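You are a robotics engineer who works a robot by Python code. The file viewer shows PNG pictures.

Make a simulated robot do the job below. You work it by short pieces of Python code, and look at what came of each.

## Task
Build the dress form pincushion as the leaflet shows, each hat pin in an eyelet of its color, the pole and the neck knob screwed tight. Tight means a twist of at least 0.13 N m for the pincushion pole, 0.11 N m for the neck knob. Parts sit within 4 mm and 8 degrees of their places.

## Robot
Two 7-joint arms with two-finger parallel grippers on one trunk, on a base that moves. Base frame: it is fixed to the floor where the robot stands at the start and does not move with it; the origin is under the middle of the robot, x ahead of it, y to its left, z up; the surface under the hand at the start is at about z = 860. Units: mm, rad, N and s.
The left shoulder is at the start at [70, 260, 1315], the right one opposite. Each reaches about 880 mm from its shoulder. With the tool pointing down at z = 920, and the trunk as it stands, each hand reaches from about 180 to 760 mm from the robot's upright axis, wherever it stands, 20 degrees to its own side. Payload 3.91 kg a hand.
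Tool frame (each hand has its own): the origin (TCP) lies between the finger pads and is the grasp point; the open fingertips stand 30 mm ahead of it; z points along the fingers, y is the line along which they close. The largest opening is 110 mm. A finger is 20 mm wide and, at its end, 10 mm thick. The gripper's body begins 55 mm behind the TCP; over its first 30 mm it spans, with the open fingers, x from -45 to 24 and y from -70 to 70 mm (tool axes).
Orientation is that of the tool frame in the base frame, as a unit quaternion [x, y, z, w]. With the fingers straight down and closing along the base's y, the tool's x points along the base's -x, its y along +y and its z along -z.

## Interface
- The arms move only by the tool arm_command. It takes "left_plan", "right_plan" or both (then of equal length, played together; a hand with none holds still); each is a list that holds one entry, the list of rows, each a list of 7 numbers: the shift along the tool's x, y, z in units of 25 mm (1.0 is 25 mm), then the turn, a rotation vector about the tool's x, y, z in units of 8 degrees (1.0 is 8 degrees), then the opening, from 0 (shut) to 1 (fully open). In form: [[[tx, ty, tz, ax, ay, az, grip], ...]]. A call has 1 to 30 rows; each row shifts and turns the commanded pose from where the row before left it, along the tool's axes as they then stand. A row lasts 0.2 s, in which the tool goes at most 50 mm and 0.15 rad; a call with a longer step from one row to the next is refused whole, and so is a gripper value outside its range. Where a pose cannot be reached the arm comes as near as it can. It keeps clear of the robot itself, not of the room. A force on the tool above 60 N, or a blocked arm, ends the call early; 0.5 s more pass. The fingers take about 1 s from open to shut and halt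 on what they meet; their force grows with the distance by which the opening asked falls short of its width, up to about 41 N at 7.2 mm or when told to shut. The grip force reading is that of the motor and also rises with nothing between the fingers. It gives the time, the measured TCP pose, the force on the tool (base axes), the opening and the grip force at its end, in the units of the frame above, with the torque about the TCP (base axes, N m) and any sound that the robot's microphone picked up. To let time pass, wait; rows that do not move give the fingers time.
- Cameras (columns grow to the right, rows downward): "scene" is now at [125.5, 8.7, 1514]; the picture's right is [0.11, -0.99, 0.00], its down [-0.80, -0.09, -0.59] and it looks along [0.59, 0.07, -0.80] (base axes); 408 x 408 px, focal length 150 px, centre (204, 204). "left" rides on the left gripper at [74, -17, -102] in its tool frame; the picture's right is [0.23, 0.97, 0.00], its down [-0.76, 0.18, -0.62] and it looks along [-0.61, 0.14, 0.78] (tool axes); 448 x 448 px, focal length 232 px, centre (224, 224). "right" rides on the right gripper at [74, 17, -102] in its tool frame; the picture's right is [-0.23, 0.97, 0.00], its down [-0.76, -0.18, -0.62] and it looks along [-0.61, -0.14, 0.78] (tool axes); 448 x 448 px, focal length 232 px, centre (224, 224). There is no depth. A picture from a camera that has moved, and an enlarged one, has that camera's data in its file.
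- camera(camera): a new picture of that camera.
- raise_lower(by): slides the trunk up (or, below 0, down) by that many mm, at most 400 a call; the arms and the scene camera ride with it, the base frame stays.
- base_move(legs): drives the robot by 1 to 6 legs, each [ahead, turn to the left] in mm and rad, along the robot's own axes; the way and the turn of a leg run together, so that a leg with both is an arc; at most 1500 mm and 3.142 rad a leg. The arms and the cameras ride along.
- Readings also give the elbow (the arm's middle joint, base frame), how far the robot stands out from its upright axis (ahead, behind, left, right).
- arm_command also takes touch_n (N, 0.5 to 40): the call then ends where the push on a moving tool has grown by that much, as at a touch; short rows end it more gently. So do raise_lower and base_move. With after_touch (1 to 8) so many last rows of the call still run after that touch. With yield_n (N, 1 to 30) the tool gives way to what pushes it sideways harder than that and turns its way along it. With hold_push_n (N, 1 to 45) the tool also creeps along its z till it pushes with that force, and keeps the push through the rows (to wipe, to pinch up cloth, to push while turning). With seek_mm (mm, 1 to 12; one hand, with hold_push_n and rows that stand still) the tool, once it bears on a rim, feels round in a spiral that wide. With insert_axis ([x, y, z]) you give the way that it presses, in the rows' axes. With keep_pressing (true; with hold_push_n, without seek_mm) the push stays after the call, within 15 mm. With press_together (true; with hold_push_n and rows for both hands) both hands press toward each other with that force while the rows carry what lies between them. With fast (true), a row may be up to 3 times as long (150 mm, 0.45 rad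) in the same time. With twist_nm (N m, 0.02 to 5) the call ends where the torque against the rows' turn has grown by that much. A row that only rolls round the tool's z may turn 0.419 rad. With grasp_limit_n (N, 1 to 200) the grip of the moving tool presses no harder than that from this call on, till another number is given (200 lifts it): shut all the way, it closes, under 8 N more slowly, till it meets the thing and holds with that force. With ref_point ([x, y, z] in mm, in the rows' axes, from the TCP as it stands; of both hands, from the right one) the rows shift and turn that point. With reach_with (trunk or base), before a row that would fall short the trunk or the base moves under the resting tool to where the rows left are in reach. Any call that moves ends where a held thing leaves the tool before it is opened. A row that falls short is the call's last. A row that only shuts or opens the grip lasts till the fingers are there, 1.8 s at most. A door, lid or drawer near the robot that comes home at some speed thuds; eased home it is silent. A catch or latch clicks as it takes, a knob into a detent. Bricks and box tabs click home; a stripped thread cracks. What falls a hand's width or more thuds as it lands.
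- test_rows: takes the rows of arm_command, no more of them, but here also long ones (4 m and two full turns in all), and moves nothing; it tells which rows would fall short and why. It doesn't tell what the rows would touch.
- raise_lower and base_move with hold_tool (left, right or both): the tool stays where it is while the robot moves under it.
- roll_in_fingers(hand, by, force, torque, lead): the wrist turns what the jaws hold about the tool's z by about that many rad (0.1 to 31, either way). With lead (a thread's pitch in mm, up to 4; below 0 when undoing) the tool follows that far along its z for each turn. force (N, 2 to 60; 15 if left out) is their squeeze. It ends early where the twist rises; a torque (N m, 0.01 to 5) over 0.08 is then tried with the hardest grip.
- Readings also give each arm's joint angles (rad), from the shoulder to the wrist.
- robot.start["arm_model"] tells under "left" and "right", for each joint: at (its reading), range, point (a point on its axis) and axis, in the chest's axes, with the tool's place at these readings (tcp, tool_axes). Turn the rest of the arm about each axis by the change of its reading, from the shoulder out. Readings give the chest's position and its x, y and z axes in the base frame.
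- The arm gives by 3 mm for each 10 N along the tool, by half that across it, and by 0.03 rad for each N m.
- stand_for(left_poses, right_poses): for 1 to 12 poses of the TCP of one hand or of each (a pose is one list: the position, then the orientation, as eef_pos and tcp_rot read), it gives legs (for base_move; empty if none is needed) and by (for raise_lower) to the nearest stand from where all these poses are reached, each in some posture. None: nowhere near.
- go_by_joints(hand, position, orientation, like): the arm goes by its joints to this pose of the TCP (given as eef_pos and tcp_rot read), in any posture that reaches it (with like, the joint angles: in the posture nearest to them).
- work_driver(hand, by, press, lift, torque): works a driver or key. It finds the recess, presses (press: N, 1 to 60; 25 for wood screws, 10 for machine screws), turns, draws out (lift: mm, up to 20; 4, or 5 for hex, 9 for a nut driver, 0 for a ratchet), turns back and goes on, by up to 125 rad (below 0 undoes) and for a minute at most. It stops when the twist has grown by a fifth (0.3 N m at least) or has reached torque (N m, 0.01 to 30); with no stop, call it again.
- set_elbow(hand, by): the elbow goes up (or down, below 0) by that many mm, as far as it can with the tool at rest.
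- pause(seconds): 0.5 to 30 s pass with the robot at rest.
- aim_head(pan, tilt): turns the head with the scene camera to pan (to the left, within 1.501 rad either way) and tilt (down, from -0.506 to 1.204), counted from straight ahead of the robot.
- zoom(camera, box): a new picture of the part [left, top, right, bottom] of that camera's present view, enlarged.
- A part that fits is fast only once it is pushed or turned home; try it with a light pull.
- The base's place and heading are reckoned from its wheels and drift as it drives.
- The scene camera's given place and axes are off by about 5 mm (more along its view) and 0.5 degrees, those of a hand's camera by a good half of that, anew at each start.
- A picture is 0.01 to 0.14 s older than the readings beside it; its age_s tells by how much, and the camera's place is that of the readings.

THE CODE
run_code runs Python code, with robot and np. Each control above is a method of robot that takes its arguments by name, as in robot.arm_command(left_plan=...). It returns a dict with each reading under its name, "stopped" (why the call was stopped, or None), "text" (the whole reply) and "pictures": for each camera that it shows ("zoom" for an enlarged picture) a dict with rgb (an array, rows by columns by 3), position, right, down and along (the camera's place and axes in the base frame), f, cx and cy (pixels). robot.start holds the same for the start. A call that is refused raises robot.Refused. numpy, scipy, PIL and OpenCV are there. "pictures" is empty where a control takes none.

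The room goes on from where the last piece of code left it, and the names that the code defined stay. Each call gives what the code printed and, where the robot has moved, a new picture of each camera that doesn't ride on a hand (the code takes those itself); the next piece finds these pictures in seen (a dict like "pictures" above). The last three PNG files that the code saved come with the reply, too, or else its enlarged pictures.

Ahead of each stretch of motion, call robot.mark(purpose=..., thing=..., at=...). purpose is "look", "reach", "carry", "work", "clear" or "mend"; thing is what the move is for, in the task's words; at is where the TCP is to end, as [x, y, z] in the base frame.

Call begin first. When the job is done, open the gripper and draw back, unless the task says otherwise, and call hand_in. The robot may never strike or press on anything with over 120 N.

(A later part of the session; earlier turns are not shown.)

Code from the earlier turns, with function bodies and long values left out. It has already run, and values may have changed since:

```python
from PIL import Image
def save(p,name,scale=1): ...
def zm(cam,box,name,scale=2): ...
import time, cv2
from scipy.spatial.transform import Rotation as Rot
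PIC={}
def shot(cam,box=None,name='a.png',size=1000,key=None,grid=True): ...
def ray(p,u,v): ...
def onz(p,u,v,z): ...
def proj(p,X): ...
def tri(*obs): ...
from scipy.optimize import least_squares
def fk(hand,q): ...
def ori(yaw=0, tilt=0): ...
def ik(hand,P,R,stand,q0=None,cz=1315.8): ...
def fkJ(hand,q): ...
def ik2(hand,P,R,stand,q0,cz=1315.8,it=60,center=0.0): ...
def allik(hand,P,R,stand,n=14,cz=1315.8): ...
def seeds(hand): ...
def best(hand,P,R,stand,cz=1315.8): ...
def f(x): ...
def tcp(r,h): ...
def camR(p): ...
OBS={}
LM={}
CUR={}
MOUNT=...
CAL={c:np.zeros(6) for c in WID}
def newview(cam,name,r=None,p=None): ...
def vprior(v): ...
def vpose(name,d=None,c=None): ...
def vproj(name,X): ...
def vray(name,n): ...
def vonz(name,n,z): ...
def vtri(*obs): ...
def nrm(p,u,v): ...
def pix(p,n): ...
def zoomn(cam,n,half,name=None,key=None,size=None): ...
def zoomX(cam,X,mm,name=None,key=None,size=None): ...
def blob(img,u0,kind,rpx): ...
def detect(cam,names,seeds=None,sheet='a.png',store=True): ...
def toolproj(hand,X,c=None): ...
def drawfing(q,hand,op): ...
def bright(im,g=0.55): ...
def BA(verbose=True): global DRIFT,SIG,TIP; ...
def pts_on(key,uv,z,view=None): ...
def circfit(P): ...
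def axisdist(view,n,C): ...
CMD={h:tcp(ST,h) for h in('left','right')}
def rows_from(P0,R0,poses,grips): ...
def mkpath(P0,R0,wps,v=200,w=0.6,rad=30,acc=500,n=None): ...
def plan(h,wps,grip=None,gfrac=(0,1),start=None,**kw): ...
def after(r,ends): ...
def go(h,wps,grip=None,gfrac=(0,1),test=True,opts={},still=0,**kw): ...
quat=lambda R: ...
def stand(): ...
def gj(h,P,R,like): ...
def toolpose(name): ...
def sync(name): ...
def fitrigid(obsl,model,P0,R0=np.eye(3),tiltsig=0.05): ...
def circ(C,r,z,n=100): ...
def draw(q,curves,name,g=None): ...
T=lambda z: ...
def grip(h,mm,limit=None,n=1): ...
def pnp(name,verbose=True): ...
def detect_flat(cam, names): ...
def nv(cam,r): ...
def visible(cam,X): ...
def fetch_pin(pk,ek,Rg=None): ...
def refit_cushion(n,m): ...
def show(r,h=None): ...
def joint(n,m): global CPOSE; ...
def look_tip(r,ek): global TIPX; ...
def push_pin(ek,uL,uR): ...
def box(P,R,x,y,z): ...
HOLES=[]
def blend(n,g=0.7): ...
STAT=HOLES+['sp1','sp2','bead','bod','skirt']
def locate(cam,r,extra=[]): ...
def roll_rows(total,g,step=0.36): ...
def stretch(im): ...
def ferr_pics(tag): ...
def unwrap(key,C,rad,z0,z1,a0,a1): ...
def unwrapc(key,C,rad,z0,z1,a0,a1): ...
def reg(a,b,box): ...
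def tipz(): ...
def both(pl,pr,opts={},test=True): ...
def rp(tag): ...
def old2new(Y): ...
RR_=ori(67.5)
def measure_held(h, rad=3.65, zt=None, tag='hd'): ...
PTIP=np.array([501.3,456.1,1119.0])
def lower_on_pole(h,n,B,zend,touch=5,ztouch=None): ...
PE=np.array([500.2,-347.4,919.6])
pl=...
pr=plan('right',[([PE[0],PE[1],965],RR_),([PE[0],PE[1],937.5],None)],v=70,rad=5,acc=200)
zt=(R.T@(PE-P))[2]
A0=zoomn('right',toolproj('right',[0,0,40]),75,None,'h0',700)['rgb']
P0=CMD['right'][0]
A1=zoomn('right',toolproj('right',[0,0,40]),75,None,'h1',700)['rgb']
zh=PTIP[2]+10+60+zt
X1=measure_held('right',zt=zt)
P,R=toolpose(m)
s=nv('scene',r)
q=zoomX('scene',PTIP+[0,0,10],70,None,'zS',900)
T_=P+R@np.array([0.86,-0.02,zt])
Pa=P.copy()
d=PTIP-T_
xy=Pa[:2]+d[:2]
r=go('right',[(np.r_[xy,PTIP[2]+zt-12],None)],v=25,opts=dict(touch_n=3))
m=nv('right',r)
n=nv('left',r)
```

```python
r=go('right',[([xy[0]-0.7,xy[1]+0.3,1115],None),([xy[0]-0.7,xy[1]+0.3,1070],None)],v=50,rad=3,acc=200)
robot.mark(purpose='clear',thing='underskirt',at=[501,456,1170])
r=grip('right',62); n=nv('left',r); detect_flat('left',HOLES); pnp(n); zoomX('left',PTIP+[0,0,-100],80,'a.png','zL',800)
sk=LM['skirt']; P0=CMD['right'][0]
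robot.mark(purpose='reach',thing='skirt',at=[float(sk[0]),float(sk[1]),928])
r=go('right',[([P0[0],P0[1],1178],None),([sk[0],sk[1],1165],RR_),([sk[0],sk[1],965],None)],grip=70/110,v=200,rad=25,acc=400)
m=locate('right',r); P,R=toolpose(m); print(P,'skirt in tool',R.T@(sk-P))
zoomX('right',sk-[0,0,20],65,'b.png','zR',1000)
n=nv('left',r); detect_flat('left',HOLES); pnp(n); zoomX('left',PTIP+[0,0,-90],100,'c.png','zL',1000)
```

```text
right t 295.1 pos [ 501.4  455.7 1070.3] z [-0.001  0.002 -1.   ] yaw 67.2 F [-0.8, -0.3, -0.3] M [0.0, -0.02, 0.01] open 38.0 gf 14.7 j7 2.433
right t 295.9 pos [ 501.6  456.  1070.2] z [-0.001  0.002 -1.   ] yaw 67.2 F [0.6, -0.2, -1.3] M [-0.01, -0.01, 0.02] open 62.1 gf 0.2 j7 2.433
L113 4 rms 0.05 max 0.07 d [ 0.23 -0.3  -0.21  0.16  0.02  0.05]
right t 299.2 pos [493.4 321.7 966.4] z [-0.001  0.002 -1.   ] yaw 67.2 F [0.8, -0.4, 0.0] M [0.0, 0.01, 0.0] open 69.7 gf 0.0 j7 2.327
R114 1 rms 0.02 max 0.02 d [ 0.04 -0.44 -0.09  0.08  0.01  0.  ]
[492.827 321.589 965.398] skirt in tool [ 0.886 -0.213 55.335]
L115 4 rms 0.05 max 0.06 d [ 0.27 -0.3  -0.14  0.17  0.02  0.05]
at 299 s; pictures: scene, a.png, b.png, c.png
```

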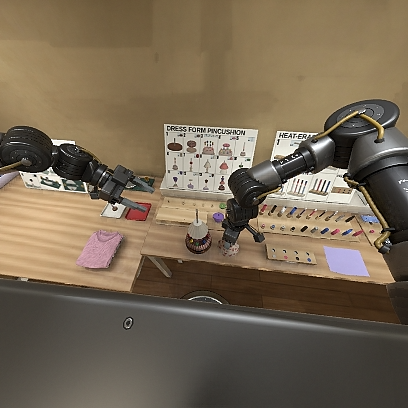

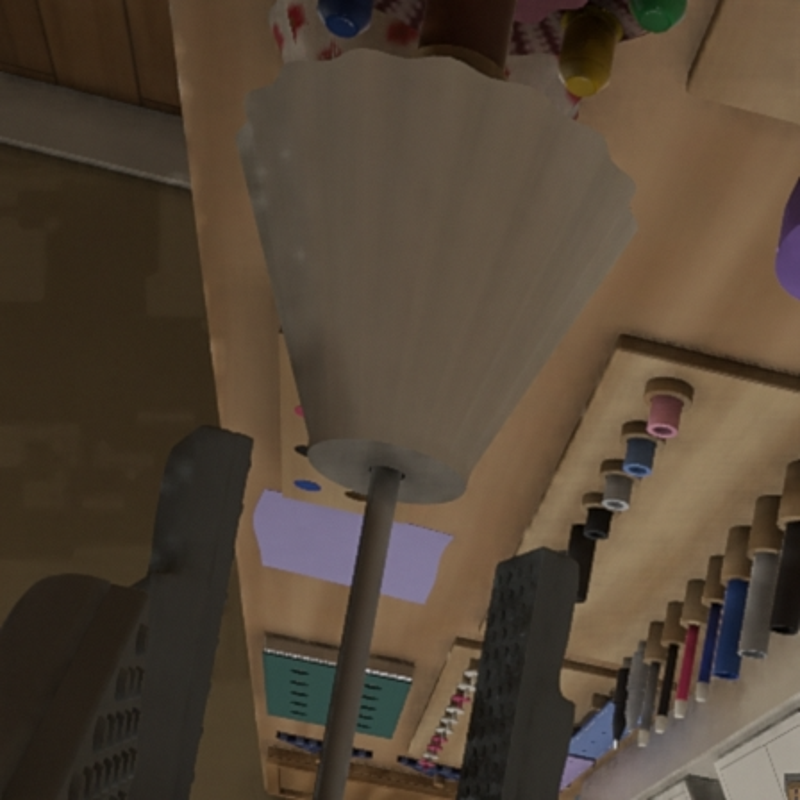

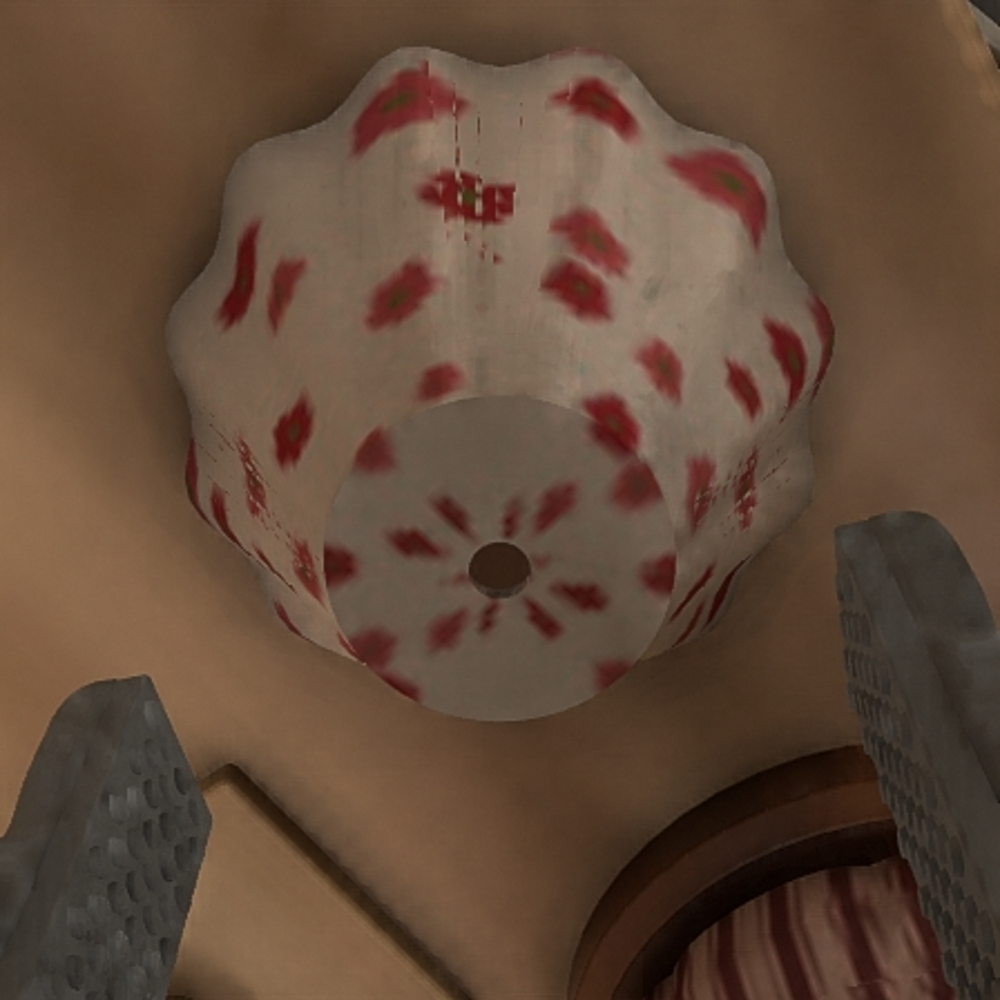

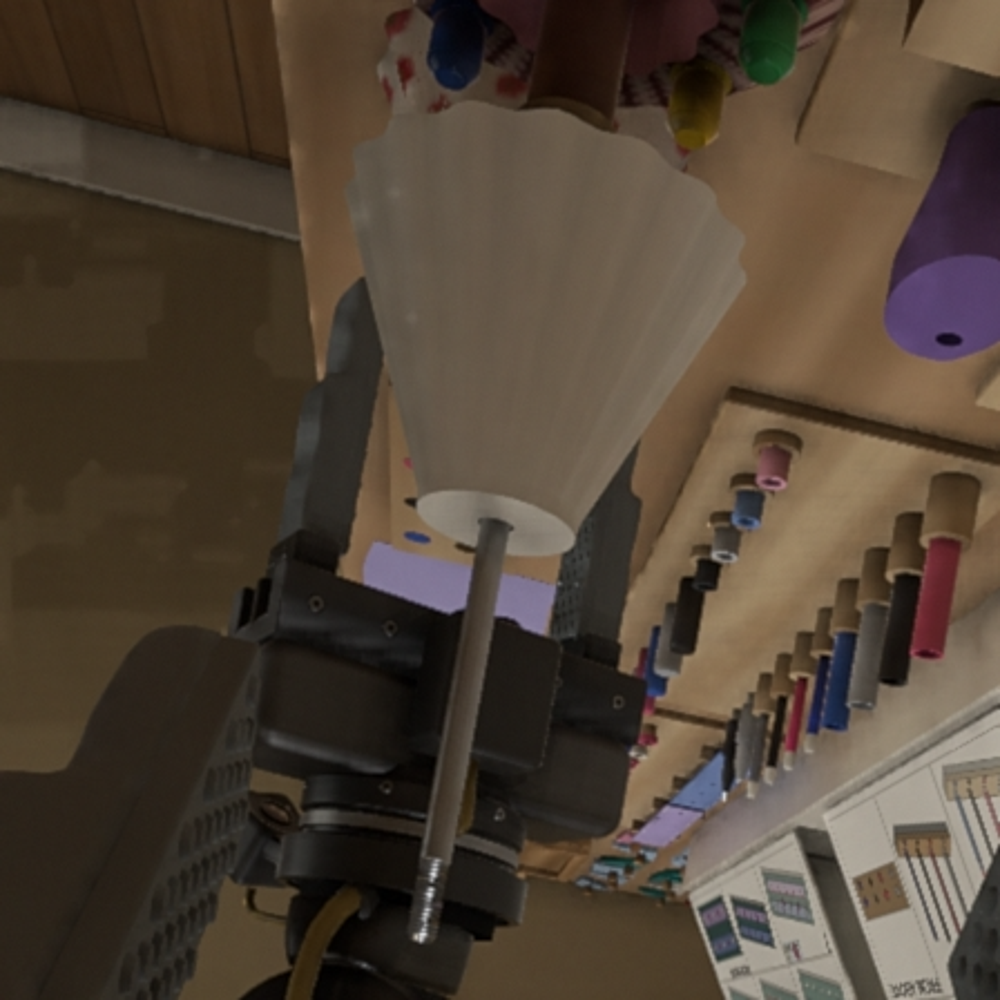

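```python
import inspect
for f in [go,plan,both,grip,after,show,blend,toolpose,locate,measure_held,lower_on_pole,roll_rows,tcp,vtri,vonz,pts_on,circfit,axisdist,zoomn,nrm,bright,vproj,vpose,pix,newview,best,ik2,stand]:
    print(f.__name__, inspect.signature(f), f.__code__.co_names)
print(CUR)
q=shot('right',None,'a.png',900)
q=shot('scene',None,'b.png',1000)
q=shot('left',None,'c.png',900)
```

```text
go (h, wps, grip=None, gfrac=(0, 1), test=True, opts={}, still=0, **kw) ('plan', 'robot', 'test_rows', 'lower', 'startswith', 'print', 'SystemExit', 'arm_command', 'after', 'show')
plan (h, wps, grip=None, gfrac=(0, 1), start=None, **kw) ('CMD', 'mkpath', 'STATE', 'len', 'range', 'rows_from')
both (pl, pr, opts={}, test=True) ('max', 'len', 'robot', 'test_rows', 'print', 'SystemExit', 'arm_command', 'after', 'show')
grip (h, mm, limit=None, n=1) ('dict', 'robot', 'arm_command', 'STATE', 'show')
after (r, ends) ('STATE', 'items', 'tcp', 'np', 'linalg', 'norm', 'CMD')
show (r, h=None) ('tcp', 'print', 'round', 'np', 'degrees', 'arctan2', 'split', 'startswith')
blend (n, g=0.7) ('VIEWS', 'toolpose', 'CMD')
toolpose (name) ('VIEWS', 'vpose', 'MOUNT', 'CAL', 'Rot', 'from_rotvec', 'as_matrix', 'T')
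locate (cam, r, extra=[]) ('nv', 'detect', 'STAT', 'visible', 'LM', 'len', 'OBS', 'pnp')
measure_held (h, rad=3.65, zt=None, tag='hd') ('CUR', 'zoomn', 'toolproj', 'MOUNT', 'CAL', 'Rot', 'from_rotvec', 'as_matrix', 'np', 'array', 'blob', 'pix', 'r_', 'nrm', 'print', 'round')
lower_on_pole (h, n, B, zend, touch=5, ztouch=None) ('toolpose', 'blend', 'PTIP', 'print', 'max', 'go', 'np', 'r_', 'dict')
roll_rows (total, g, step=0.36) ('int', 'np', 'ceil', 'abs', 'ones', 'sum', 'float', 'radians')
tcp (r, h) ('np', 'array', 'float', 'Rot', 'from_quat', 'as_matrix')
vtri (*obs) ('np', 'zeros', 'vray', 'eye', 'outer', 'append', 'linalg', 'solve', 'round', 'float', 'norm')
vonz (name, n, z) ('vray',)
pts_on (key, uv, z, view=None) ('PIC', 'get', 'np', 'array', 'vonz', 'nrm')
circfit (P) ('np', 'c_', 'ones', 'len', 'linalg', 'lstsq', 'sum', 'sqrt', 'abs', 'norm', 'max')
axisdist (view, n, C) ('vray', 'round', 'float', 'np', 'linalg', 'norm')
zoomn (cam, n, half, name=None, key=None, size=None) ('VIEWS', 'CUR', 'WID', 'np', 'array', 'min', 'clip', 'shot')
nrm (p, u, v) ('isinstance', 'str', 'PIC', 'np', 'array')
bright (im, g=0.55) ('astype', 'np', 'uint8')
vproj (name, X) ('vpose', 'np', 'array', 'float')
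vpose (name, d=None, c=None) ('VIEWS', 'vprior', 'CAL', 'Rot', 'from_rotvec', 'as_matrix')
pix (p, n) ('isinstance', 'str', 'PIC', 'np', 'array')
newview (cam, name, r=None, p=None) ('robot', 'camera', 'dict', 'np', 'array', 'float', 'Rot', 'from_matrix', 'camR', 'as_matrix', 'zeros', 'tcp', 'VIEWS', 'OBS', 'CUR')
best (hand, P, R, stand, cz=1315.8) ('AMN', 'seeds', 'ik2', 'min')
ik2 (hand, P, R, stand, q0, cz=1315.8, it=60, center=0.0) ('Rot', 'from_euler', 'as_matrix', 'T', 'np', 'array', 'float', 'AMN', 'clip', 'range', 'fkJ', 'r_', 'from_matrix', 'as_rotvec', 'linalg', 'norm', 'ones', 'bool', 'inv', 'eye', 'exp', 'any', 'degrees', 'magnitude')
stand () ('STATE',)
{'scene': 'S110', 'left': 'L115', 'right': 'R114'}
at 299 s; pictures: a.png, b.png, c.png
```

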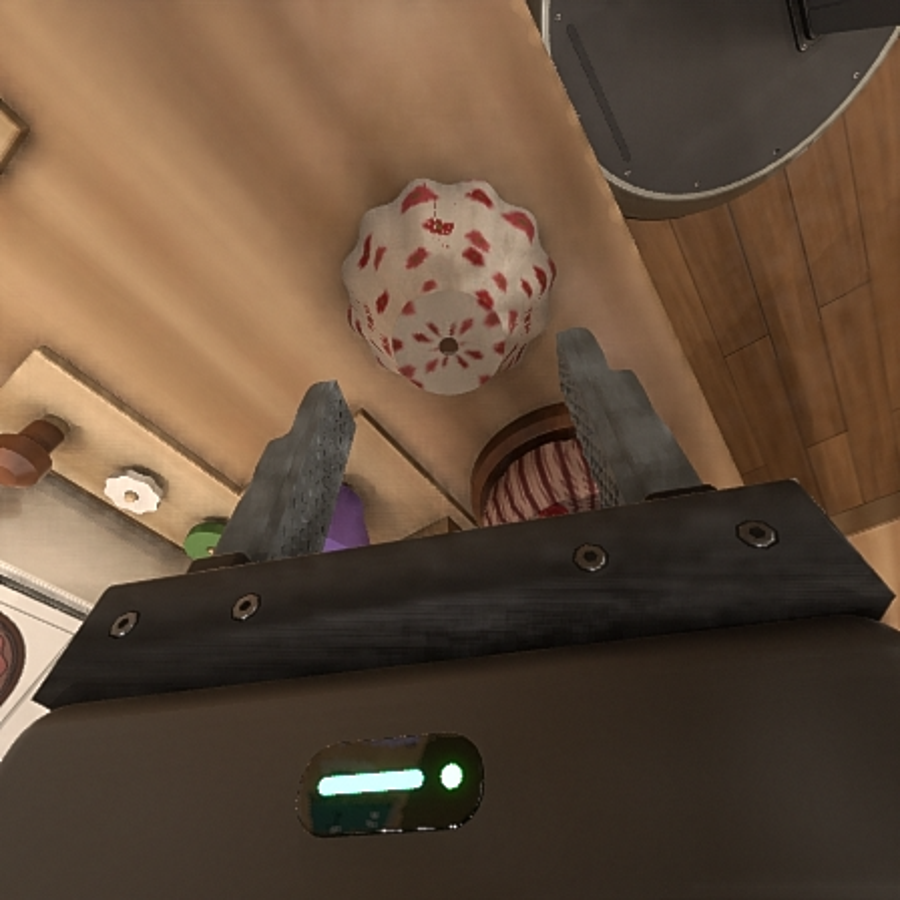

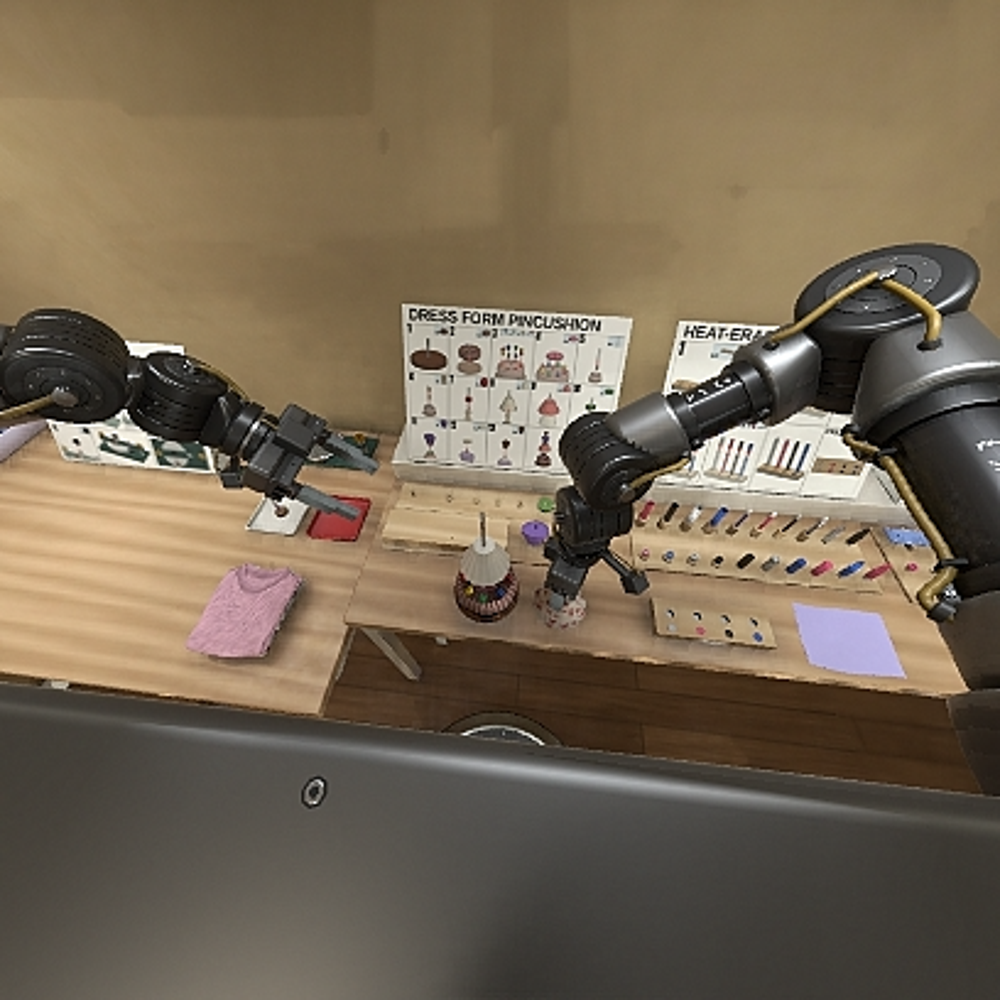

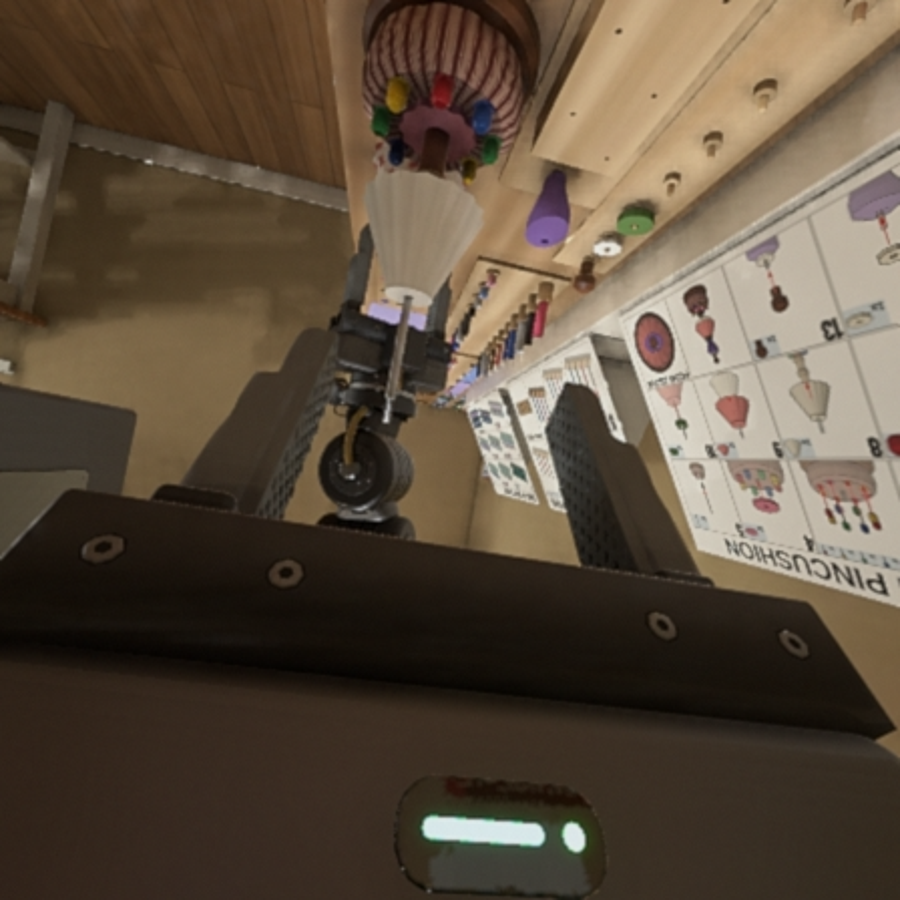

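```python
q=shot('scene',[160,120,262,200],'a.png',1200)
q=shot('left',[305,100,448,260],'b.png',1100)
Image.fromarray(q['rgb'][::-1,::-1]).save('b.png')
q=shot('right',[160,75,290,205],'c.png',900)
import dis
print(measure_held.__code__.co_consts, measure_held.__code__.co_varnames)
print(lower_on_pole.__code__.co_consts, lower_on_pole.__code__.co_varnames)
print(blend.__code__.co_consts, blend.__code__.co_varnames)
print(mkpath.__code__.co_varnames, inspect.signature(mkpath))
```

```text
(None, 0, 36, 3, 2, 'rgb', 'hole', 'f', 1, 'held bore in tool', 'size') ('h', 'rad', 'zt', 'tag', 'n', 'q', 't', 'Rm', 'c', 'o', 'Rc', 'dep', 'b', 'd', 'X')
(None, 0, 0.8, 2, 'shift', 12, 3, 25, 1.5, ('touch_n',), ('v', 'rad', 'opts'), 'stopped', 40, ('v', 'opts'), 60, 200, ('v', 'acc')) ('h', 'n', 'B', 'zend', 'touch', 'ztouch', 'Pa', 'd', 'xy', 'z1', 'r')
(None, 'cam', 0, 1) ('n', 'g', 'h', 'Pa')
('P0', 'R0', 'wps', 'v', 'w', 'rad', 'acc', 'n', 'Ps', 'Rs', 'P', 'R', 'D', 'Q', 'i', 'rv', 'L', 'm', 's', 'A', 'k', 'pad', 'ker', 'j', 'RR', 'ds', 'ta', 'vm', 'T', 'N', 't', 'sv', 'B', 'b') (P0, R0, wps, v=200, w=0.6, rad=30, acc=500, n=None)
at 299 s; pictures: a.png, b.png, c.png
```

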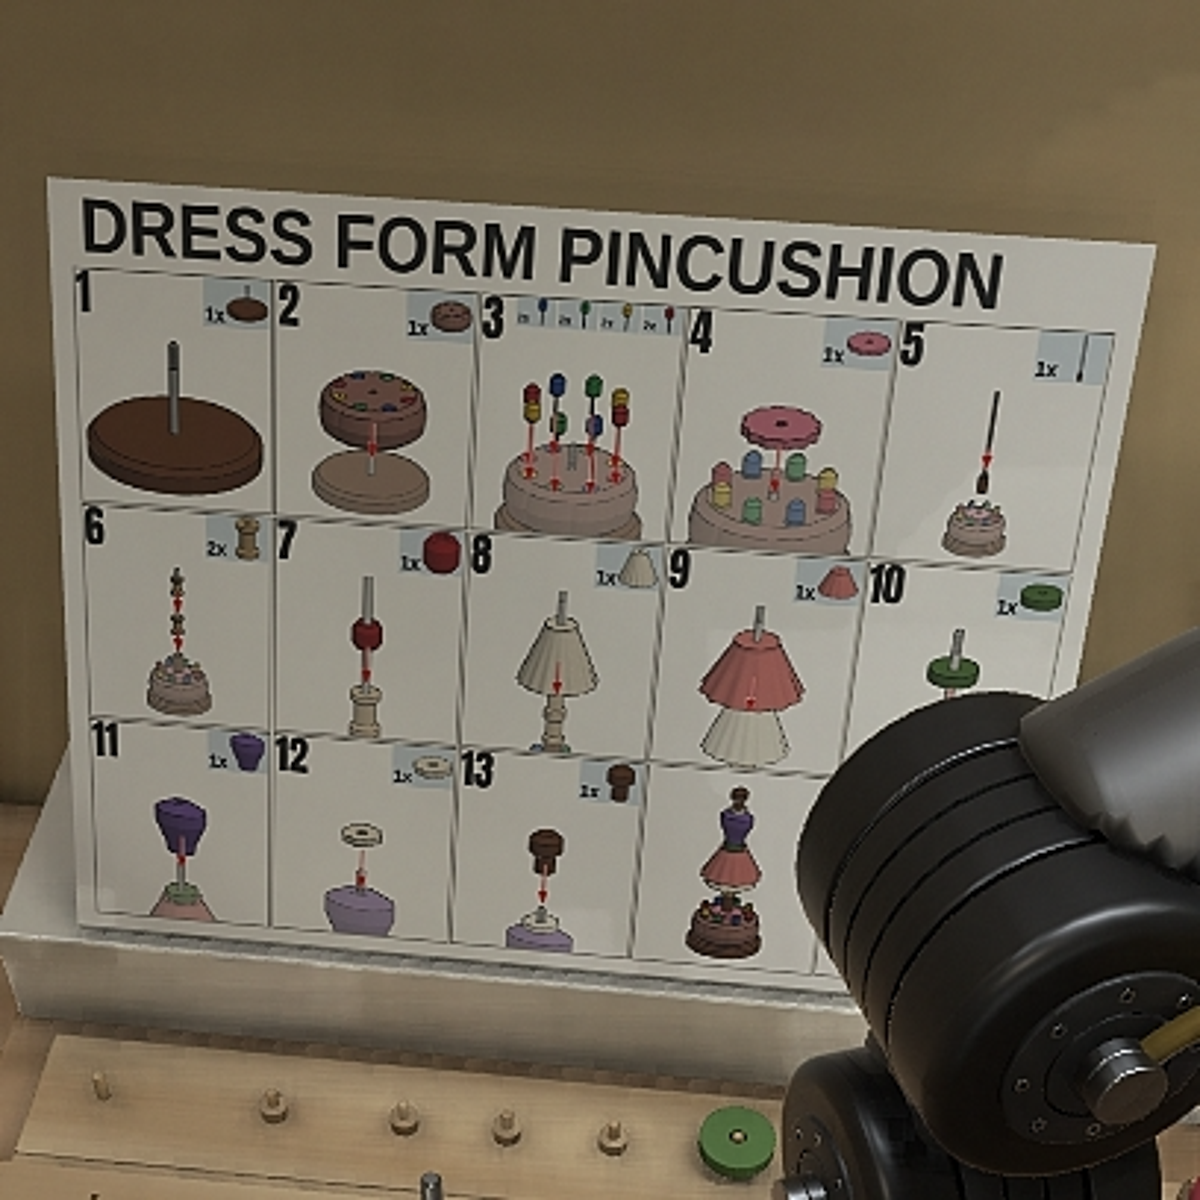

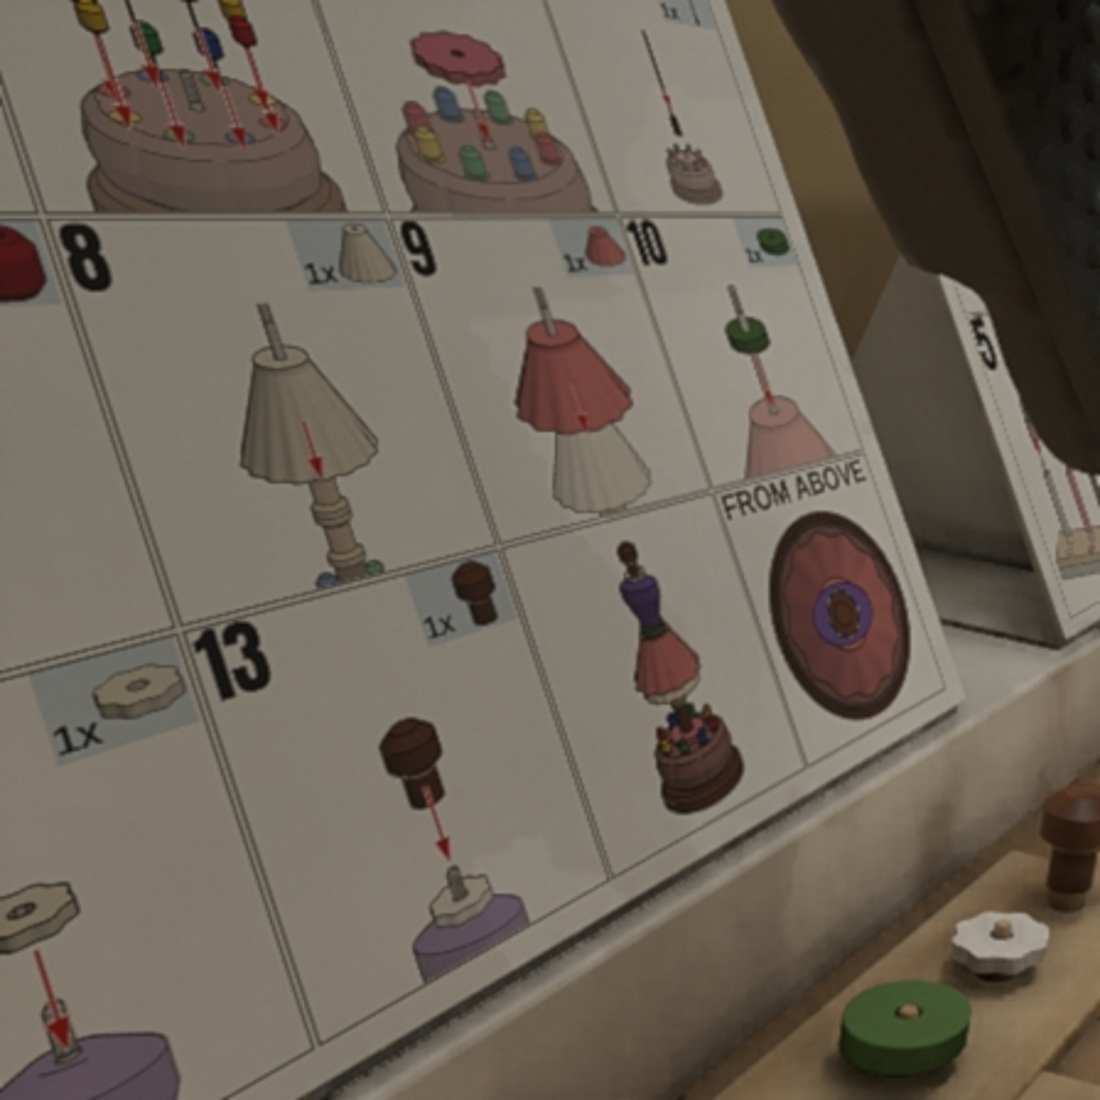

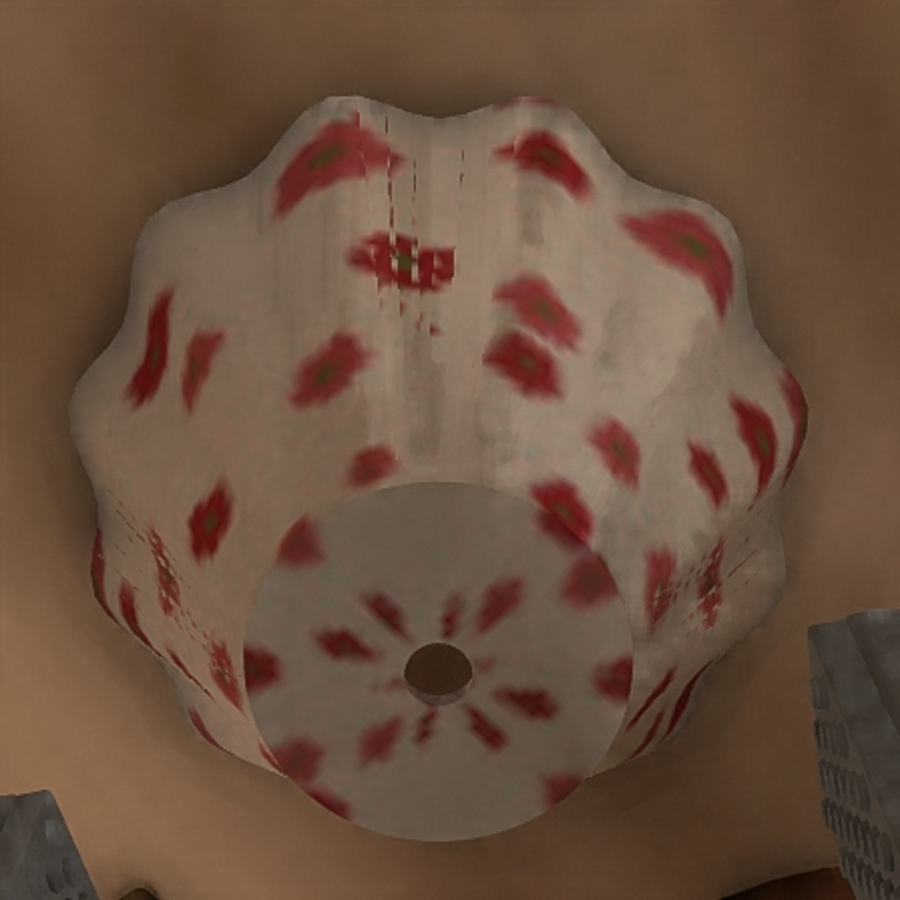

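```python
m=CUR['right']
print(toolpose(m)[0], CMD['right'][0])
blend(m)
print(CMD['right'][0])
robot.mark(purpose='reach',thing='skirt',at=[492.5,320.7,928])
r=go('right',[(np.r_[LM['skirt'][:2],928.],RR_)],v=100,opts=dict())
m=nv('right',r)
z=shot('right',[130,90,330,290],'a.png',900)
```

```text
[492.827 321.589 965.398] [492.535 320.684 965.   ]
[492.739 321.317 965.278]
right t 300.2 pos [493.  319.7 928.3] z [-0.001  0.002 -1.   ] yaw 67.2 F [0.4, -0.1, -0.4] M [0.0, 0.02, 0.03] open 69.7 gf 0.1 j7 2.269
at 300 s; pictures: scene, a.png
```

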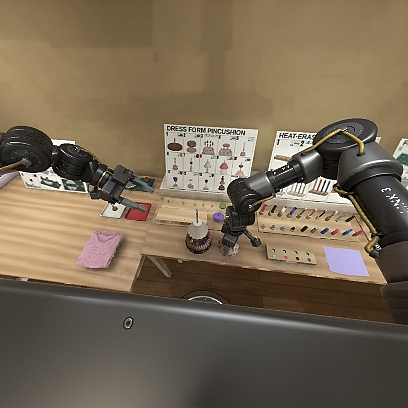

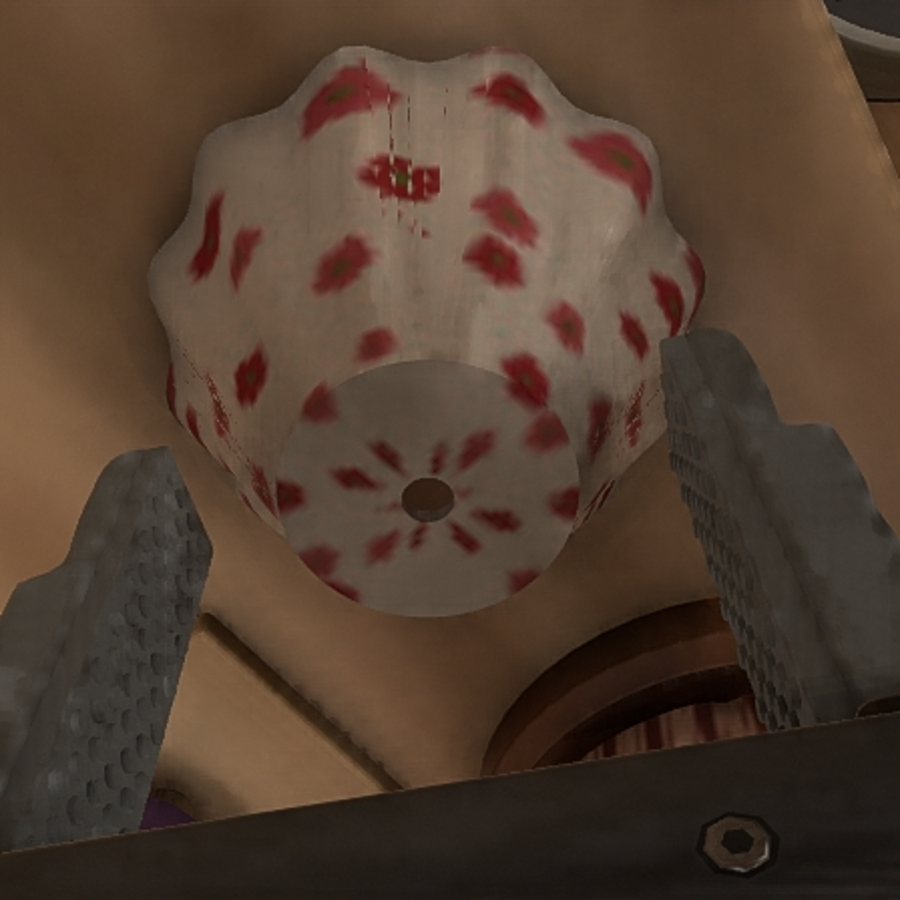

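```python
def tool_on(h,n,zt):
    t,Rm=MOUNT[h]; c=CAL[h]; o=t+Rm@c[:3]; Rc=Rm@Rot.from_rotvec(c[3:]).as_matrix()
    d=Rc@np.r_[n,1.]; return o+d*(zt-o[2])/d[2]
PIC['a.png'].keys()
print(tool_on('right',nrm('a.png',428,499.5),18.3))
rim=[(277,490),(428,360),(580,488),(428,616),(310,402),(545,405),(320,575),(540,575)]
P=np.array([tool_on('right',nrm('a.png',*u),18.3) for u in rim]); print(circfit(P))
r=grip('right',0,limit=18)
m=nv('right',r)
z=shot('right',[130,90,330,290],'a.png',900)
print(measure_held('right',zt=18.3))
```

```text
[-0.962  0.717 18.3  ]
(array([-0.808,  0.792]), np.float64(21.028366566987383), np.float64(0.4108521566634096))
right t 302.0 pos [493.2 318.5 927.8] z [-0.003  0.001 -1.   ] yaw 67.2 F [0.1, 0.8, 1.1] M [0.04, 0.02, 0.0] open 50.1 gf 15.5 j7 2.272
held bore in tool [ 0.07  0.05 18.3 ] size 0.81 0.97
[ 0.07  0.05 18.3 ]
at 302 s; pictures: scene, a.png
```

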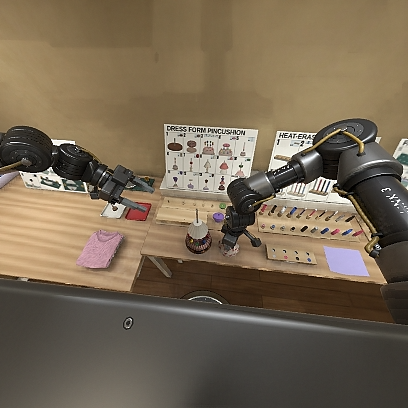

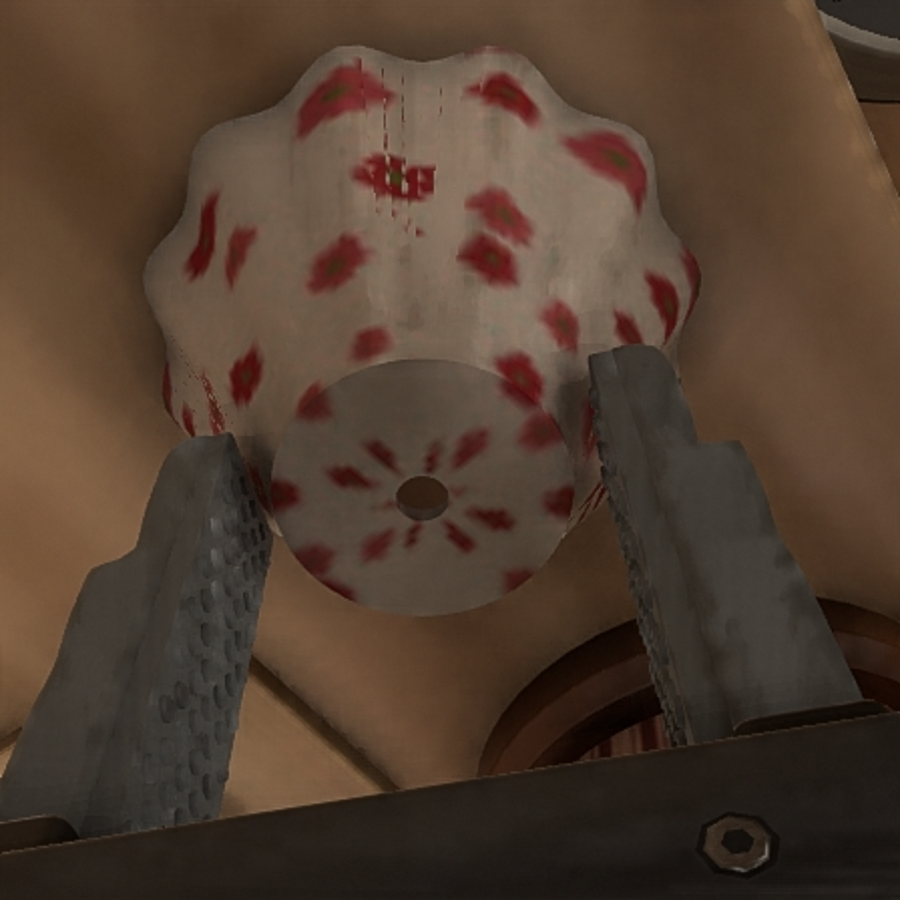

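```python
def edge_ring(key,h,zt,c0,r0,sign=0,span=1.5,angs=None,n=72,chan=None):
    # fit a circle (tool plane z=zt) to the strongest radial edge near (c0,r0)
    q=PIC[key]; g=q['rgb'].astype(np.float32); g=cv2.GaussianBlur(g,(0,0),1.2)
    from scipy.ndimage import map_coordinates
    pts=[]
    for a in (np.linspace(0,2*np.pi,n,endpoint=False) if angs is None else np.radians(angs)):
        rr=np.linspace(r0-span,r0+span,61); X=np.c_[c0[0]+rr*np.cos(a),c0[1]+rr*np.sin(a),rr*0+zt]
        u=pix(q,toolproj(h,X))-.5
        v=np.stack([map_coordinates(g[:,:,k],[u[:,1],u[:,0]],order=1) for k in range(3)],1)
        d=np.linalg.norm(np.gradient(v,axis=0),axis=1); i=d.argmax()
        if 2<i<58: pts.append(X[i])
    pts=np.array(pts)
    s=least_squares(lambda x:np.hypot(pts[:,0]-x[0],pts[:,1]-x[1])-x[2],np.r_[c0[:2],r0],loss='cauchy',f_scale=0.1)
    return s.x, (np.abs(s.fun)<0.2).mean()
print(edge_ring('a.png','right',18.0,[-0.6,0],21.0))
print(edge_ring('a.png','right',18.0,[-0.6,0],3.65,span=0.9))
robot.mark(purpose='carry',thing='skirt',at=[501.3,456.1,1070])
P0=CMD['right'][0].copy()
r=go('right',[(P0+[0,0,30],None)],v=70)
m=nv('right',r)
z=shot('right',[130,90,330,290],'b.png',900)
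print(edge_ring('b.png','right',18.0,[-0.6,0],21.0))
print(edge_ring('b.png','right',18.0,[-0.6,0],3.65,span=0.9))
```

```text
(array([-0.516,  0.009, 20.999]), np.float64(0.75))
(array([-0.536,  0.022,  3.672]), np.float64(1.0))
right t 303.4 pos [492.1 319.4 958.4] z [-0.003  0.001 -1.   ] yaw 67.2 F [0.6, -0.7, 0.5] M [-0.02, 0.01, -0.01] open 50.1 gf 15.4 j7 2.323
(array([-0.523,  0.029, 20.984]), np.float64(0.8208955223880597))
(array([-0.527,  0.034,  3.689]), np.float64(0.9014084507042254))
at 303 s; pictures: scene, b.png
```

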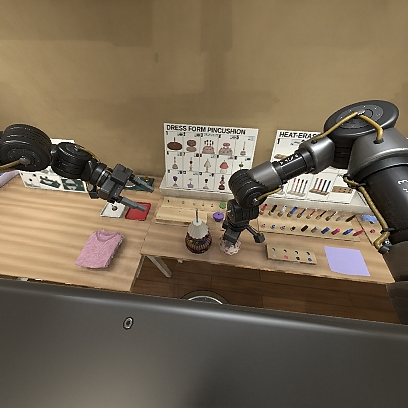

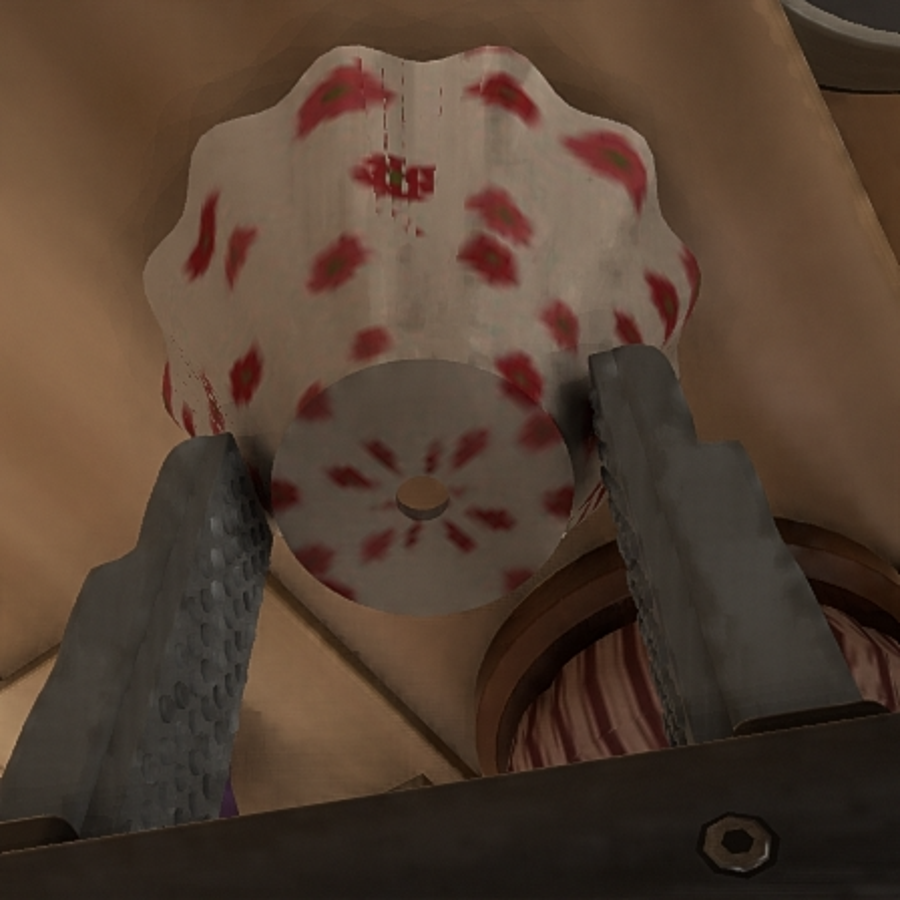

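```python
STAT.remove('skirt')
Bsk=np.array([-0.53,0.03,18.0])
xy=PTIP[:2]-(RR_@Bsk)[:2]
r=go('right',[(np.array([492.5,325,1150.]),RR_),(np.array([495,372,1212.]),RR_),(np.r_[xy,1206.],RR_),(np.r_[xy,1185.],RR_)],v=200,rad=25,acc=350)
m=locate('right',r)
m=CUR['right']
z=shot('right',[130,90,330,290],'b.png',900)
print(edge_ring('b.png','right',18.0,[-0.6,0],21.0))
print(edge_ring('b.png','right',18.0,[-0.6,0],3.65,span=0.9))
n=nv('left',r); detect_flat('left',HOLES); pnp(n)
shot('left',None,'c.png',900)
print(toolpose(m)[0], OBS[m].keys())
```

```text
right t 306.4 pos [ 501.3  454.9 1186. ] z [-0.003  0.001 -1.   ] yaw 67.2 F [0.2, -0.2, 0.0] M [-0.01, -0.01, 0.0] open 50.1 gf 15.8 j7 2.419
R119 3 rms 0.24 max 0.32 d [-0.05 -0.22 -0.24  0.22  0.03 -0.11]
(array([-0.475,  0.04 , 20.973]), np.float64(0.8714285714285714))
(array([-0.443,  0.043,  3.66 ]), np.float64(0.8695652173913043))
L120 4 rms 0.05 max 0.07 d [ 0.27 -0.28 -0.17  0.17  0.02  0.06]
[ 501.121  455.217 1184.53 ] dict_keys(['hpB1', 'hpY1', 'bod'])
at 306 s; pictures: scene, b.png, c.png
```

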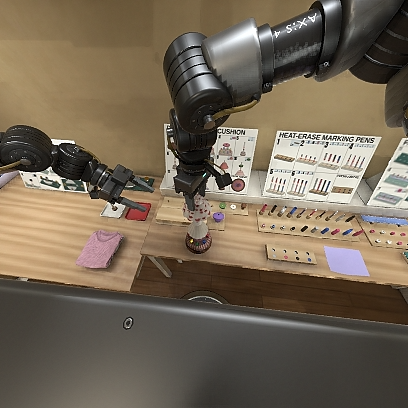

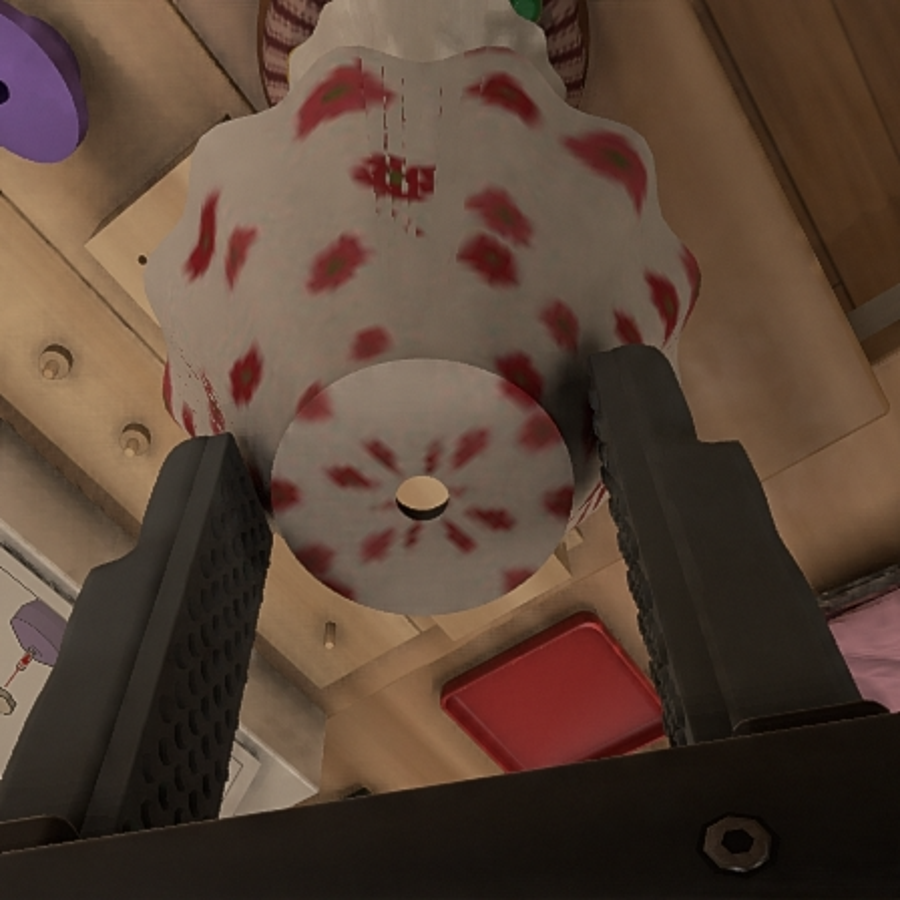

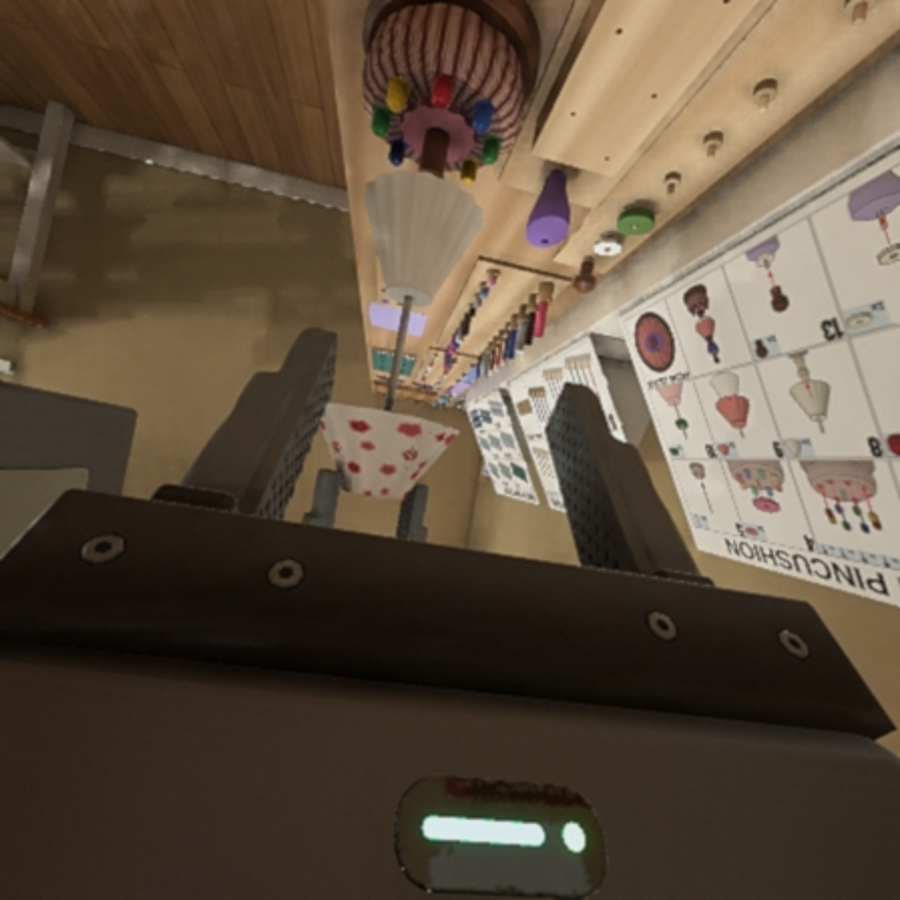

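```python
Bsk=np.array([-0.47,0.04,20.5])
Pa,Ra=toolpose(m)
blend(m)
xy=PTIP[:2]-(Ra@Bsk)[:2]
print(xy,CMD['right'][0])
r=go('right',[(np.r_[xy,1119+20.5+11],RR_)],v=90)
m=locate('right',r); m=CUR['right']
Pa,Ra=toolpose(m); print(Pa, Pa+Ra@Bsk-PTIP, OBS[m].keys())
```

```text
[501.256 455.682] [ 501.122  455.332 1184.671]
right t 307.5 pos [ 501.   454.6 1150.6] z [-0.003  0.001 -1.   ] yaw 67.2 F [-0.6, -0.3, -0.4] M [0.01, 0.02, 0.02] open 50.1 gf 15.7 j7 2.429
R121 3 rms 0.10 max 0.14 d [-0.56  0.12 -0.22 -0.01 -0.17 -0.06]
[ 501.889  454.531 1150.185] [ 0.672 -1.128 10.684] dict_keys(['hpG2', 'hpB1', 'bod'])
at 307 s; pictures: scene, 1101_zoom.png, 1102_zoom.png, 1103_zoom.png
```

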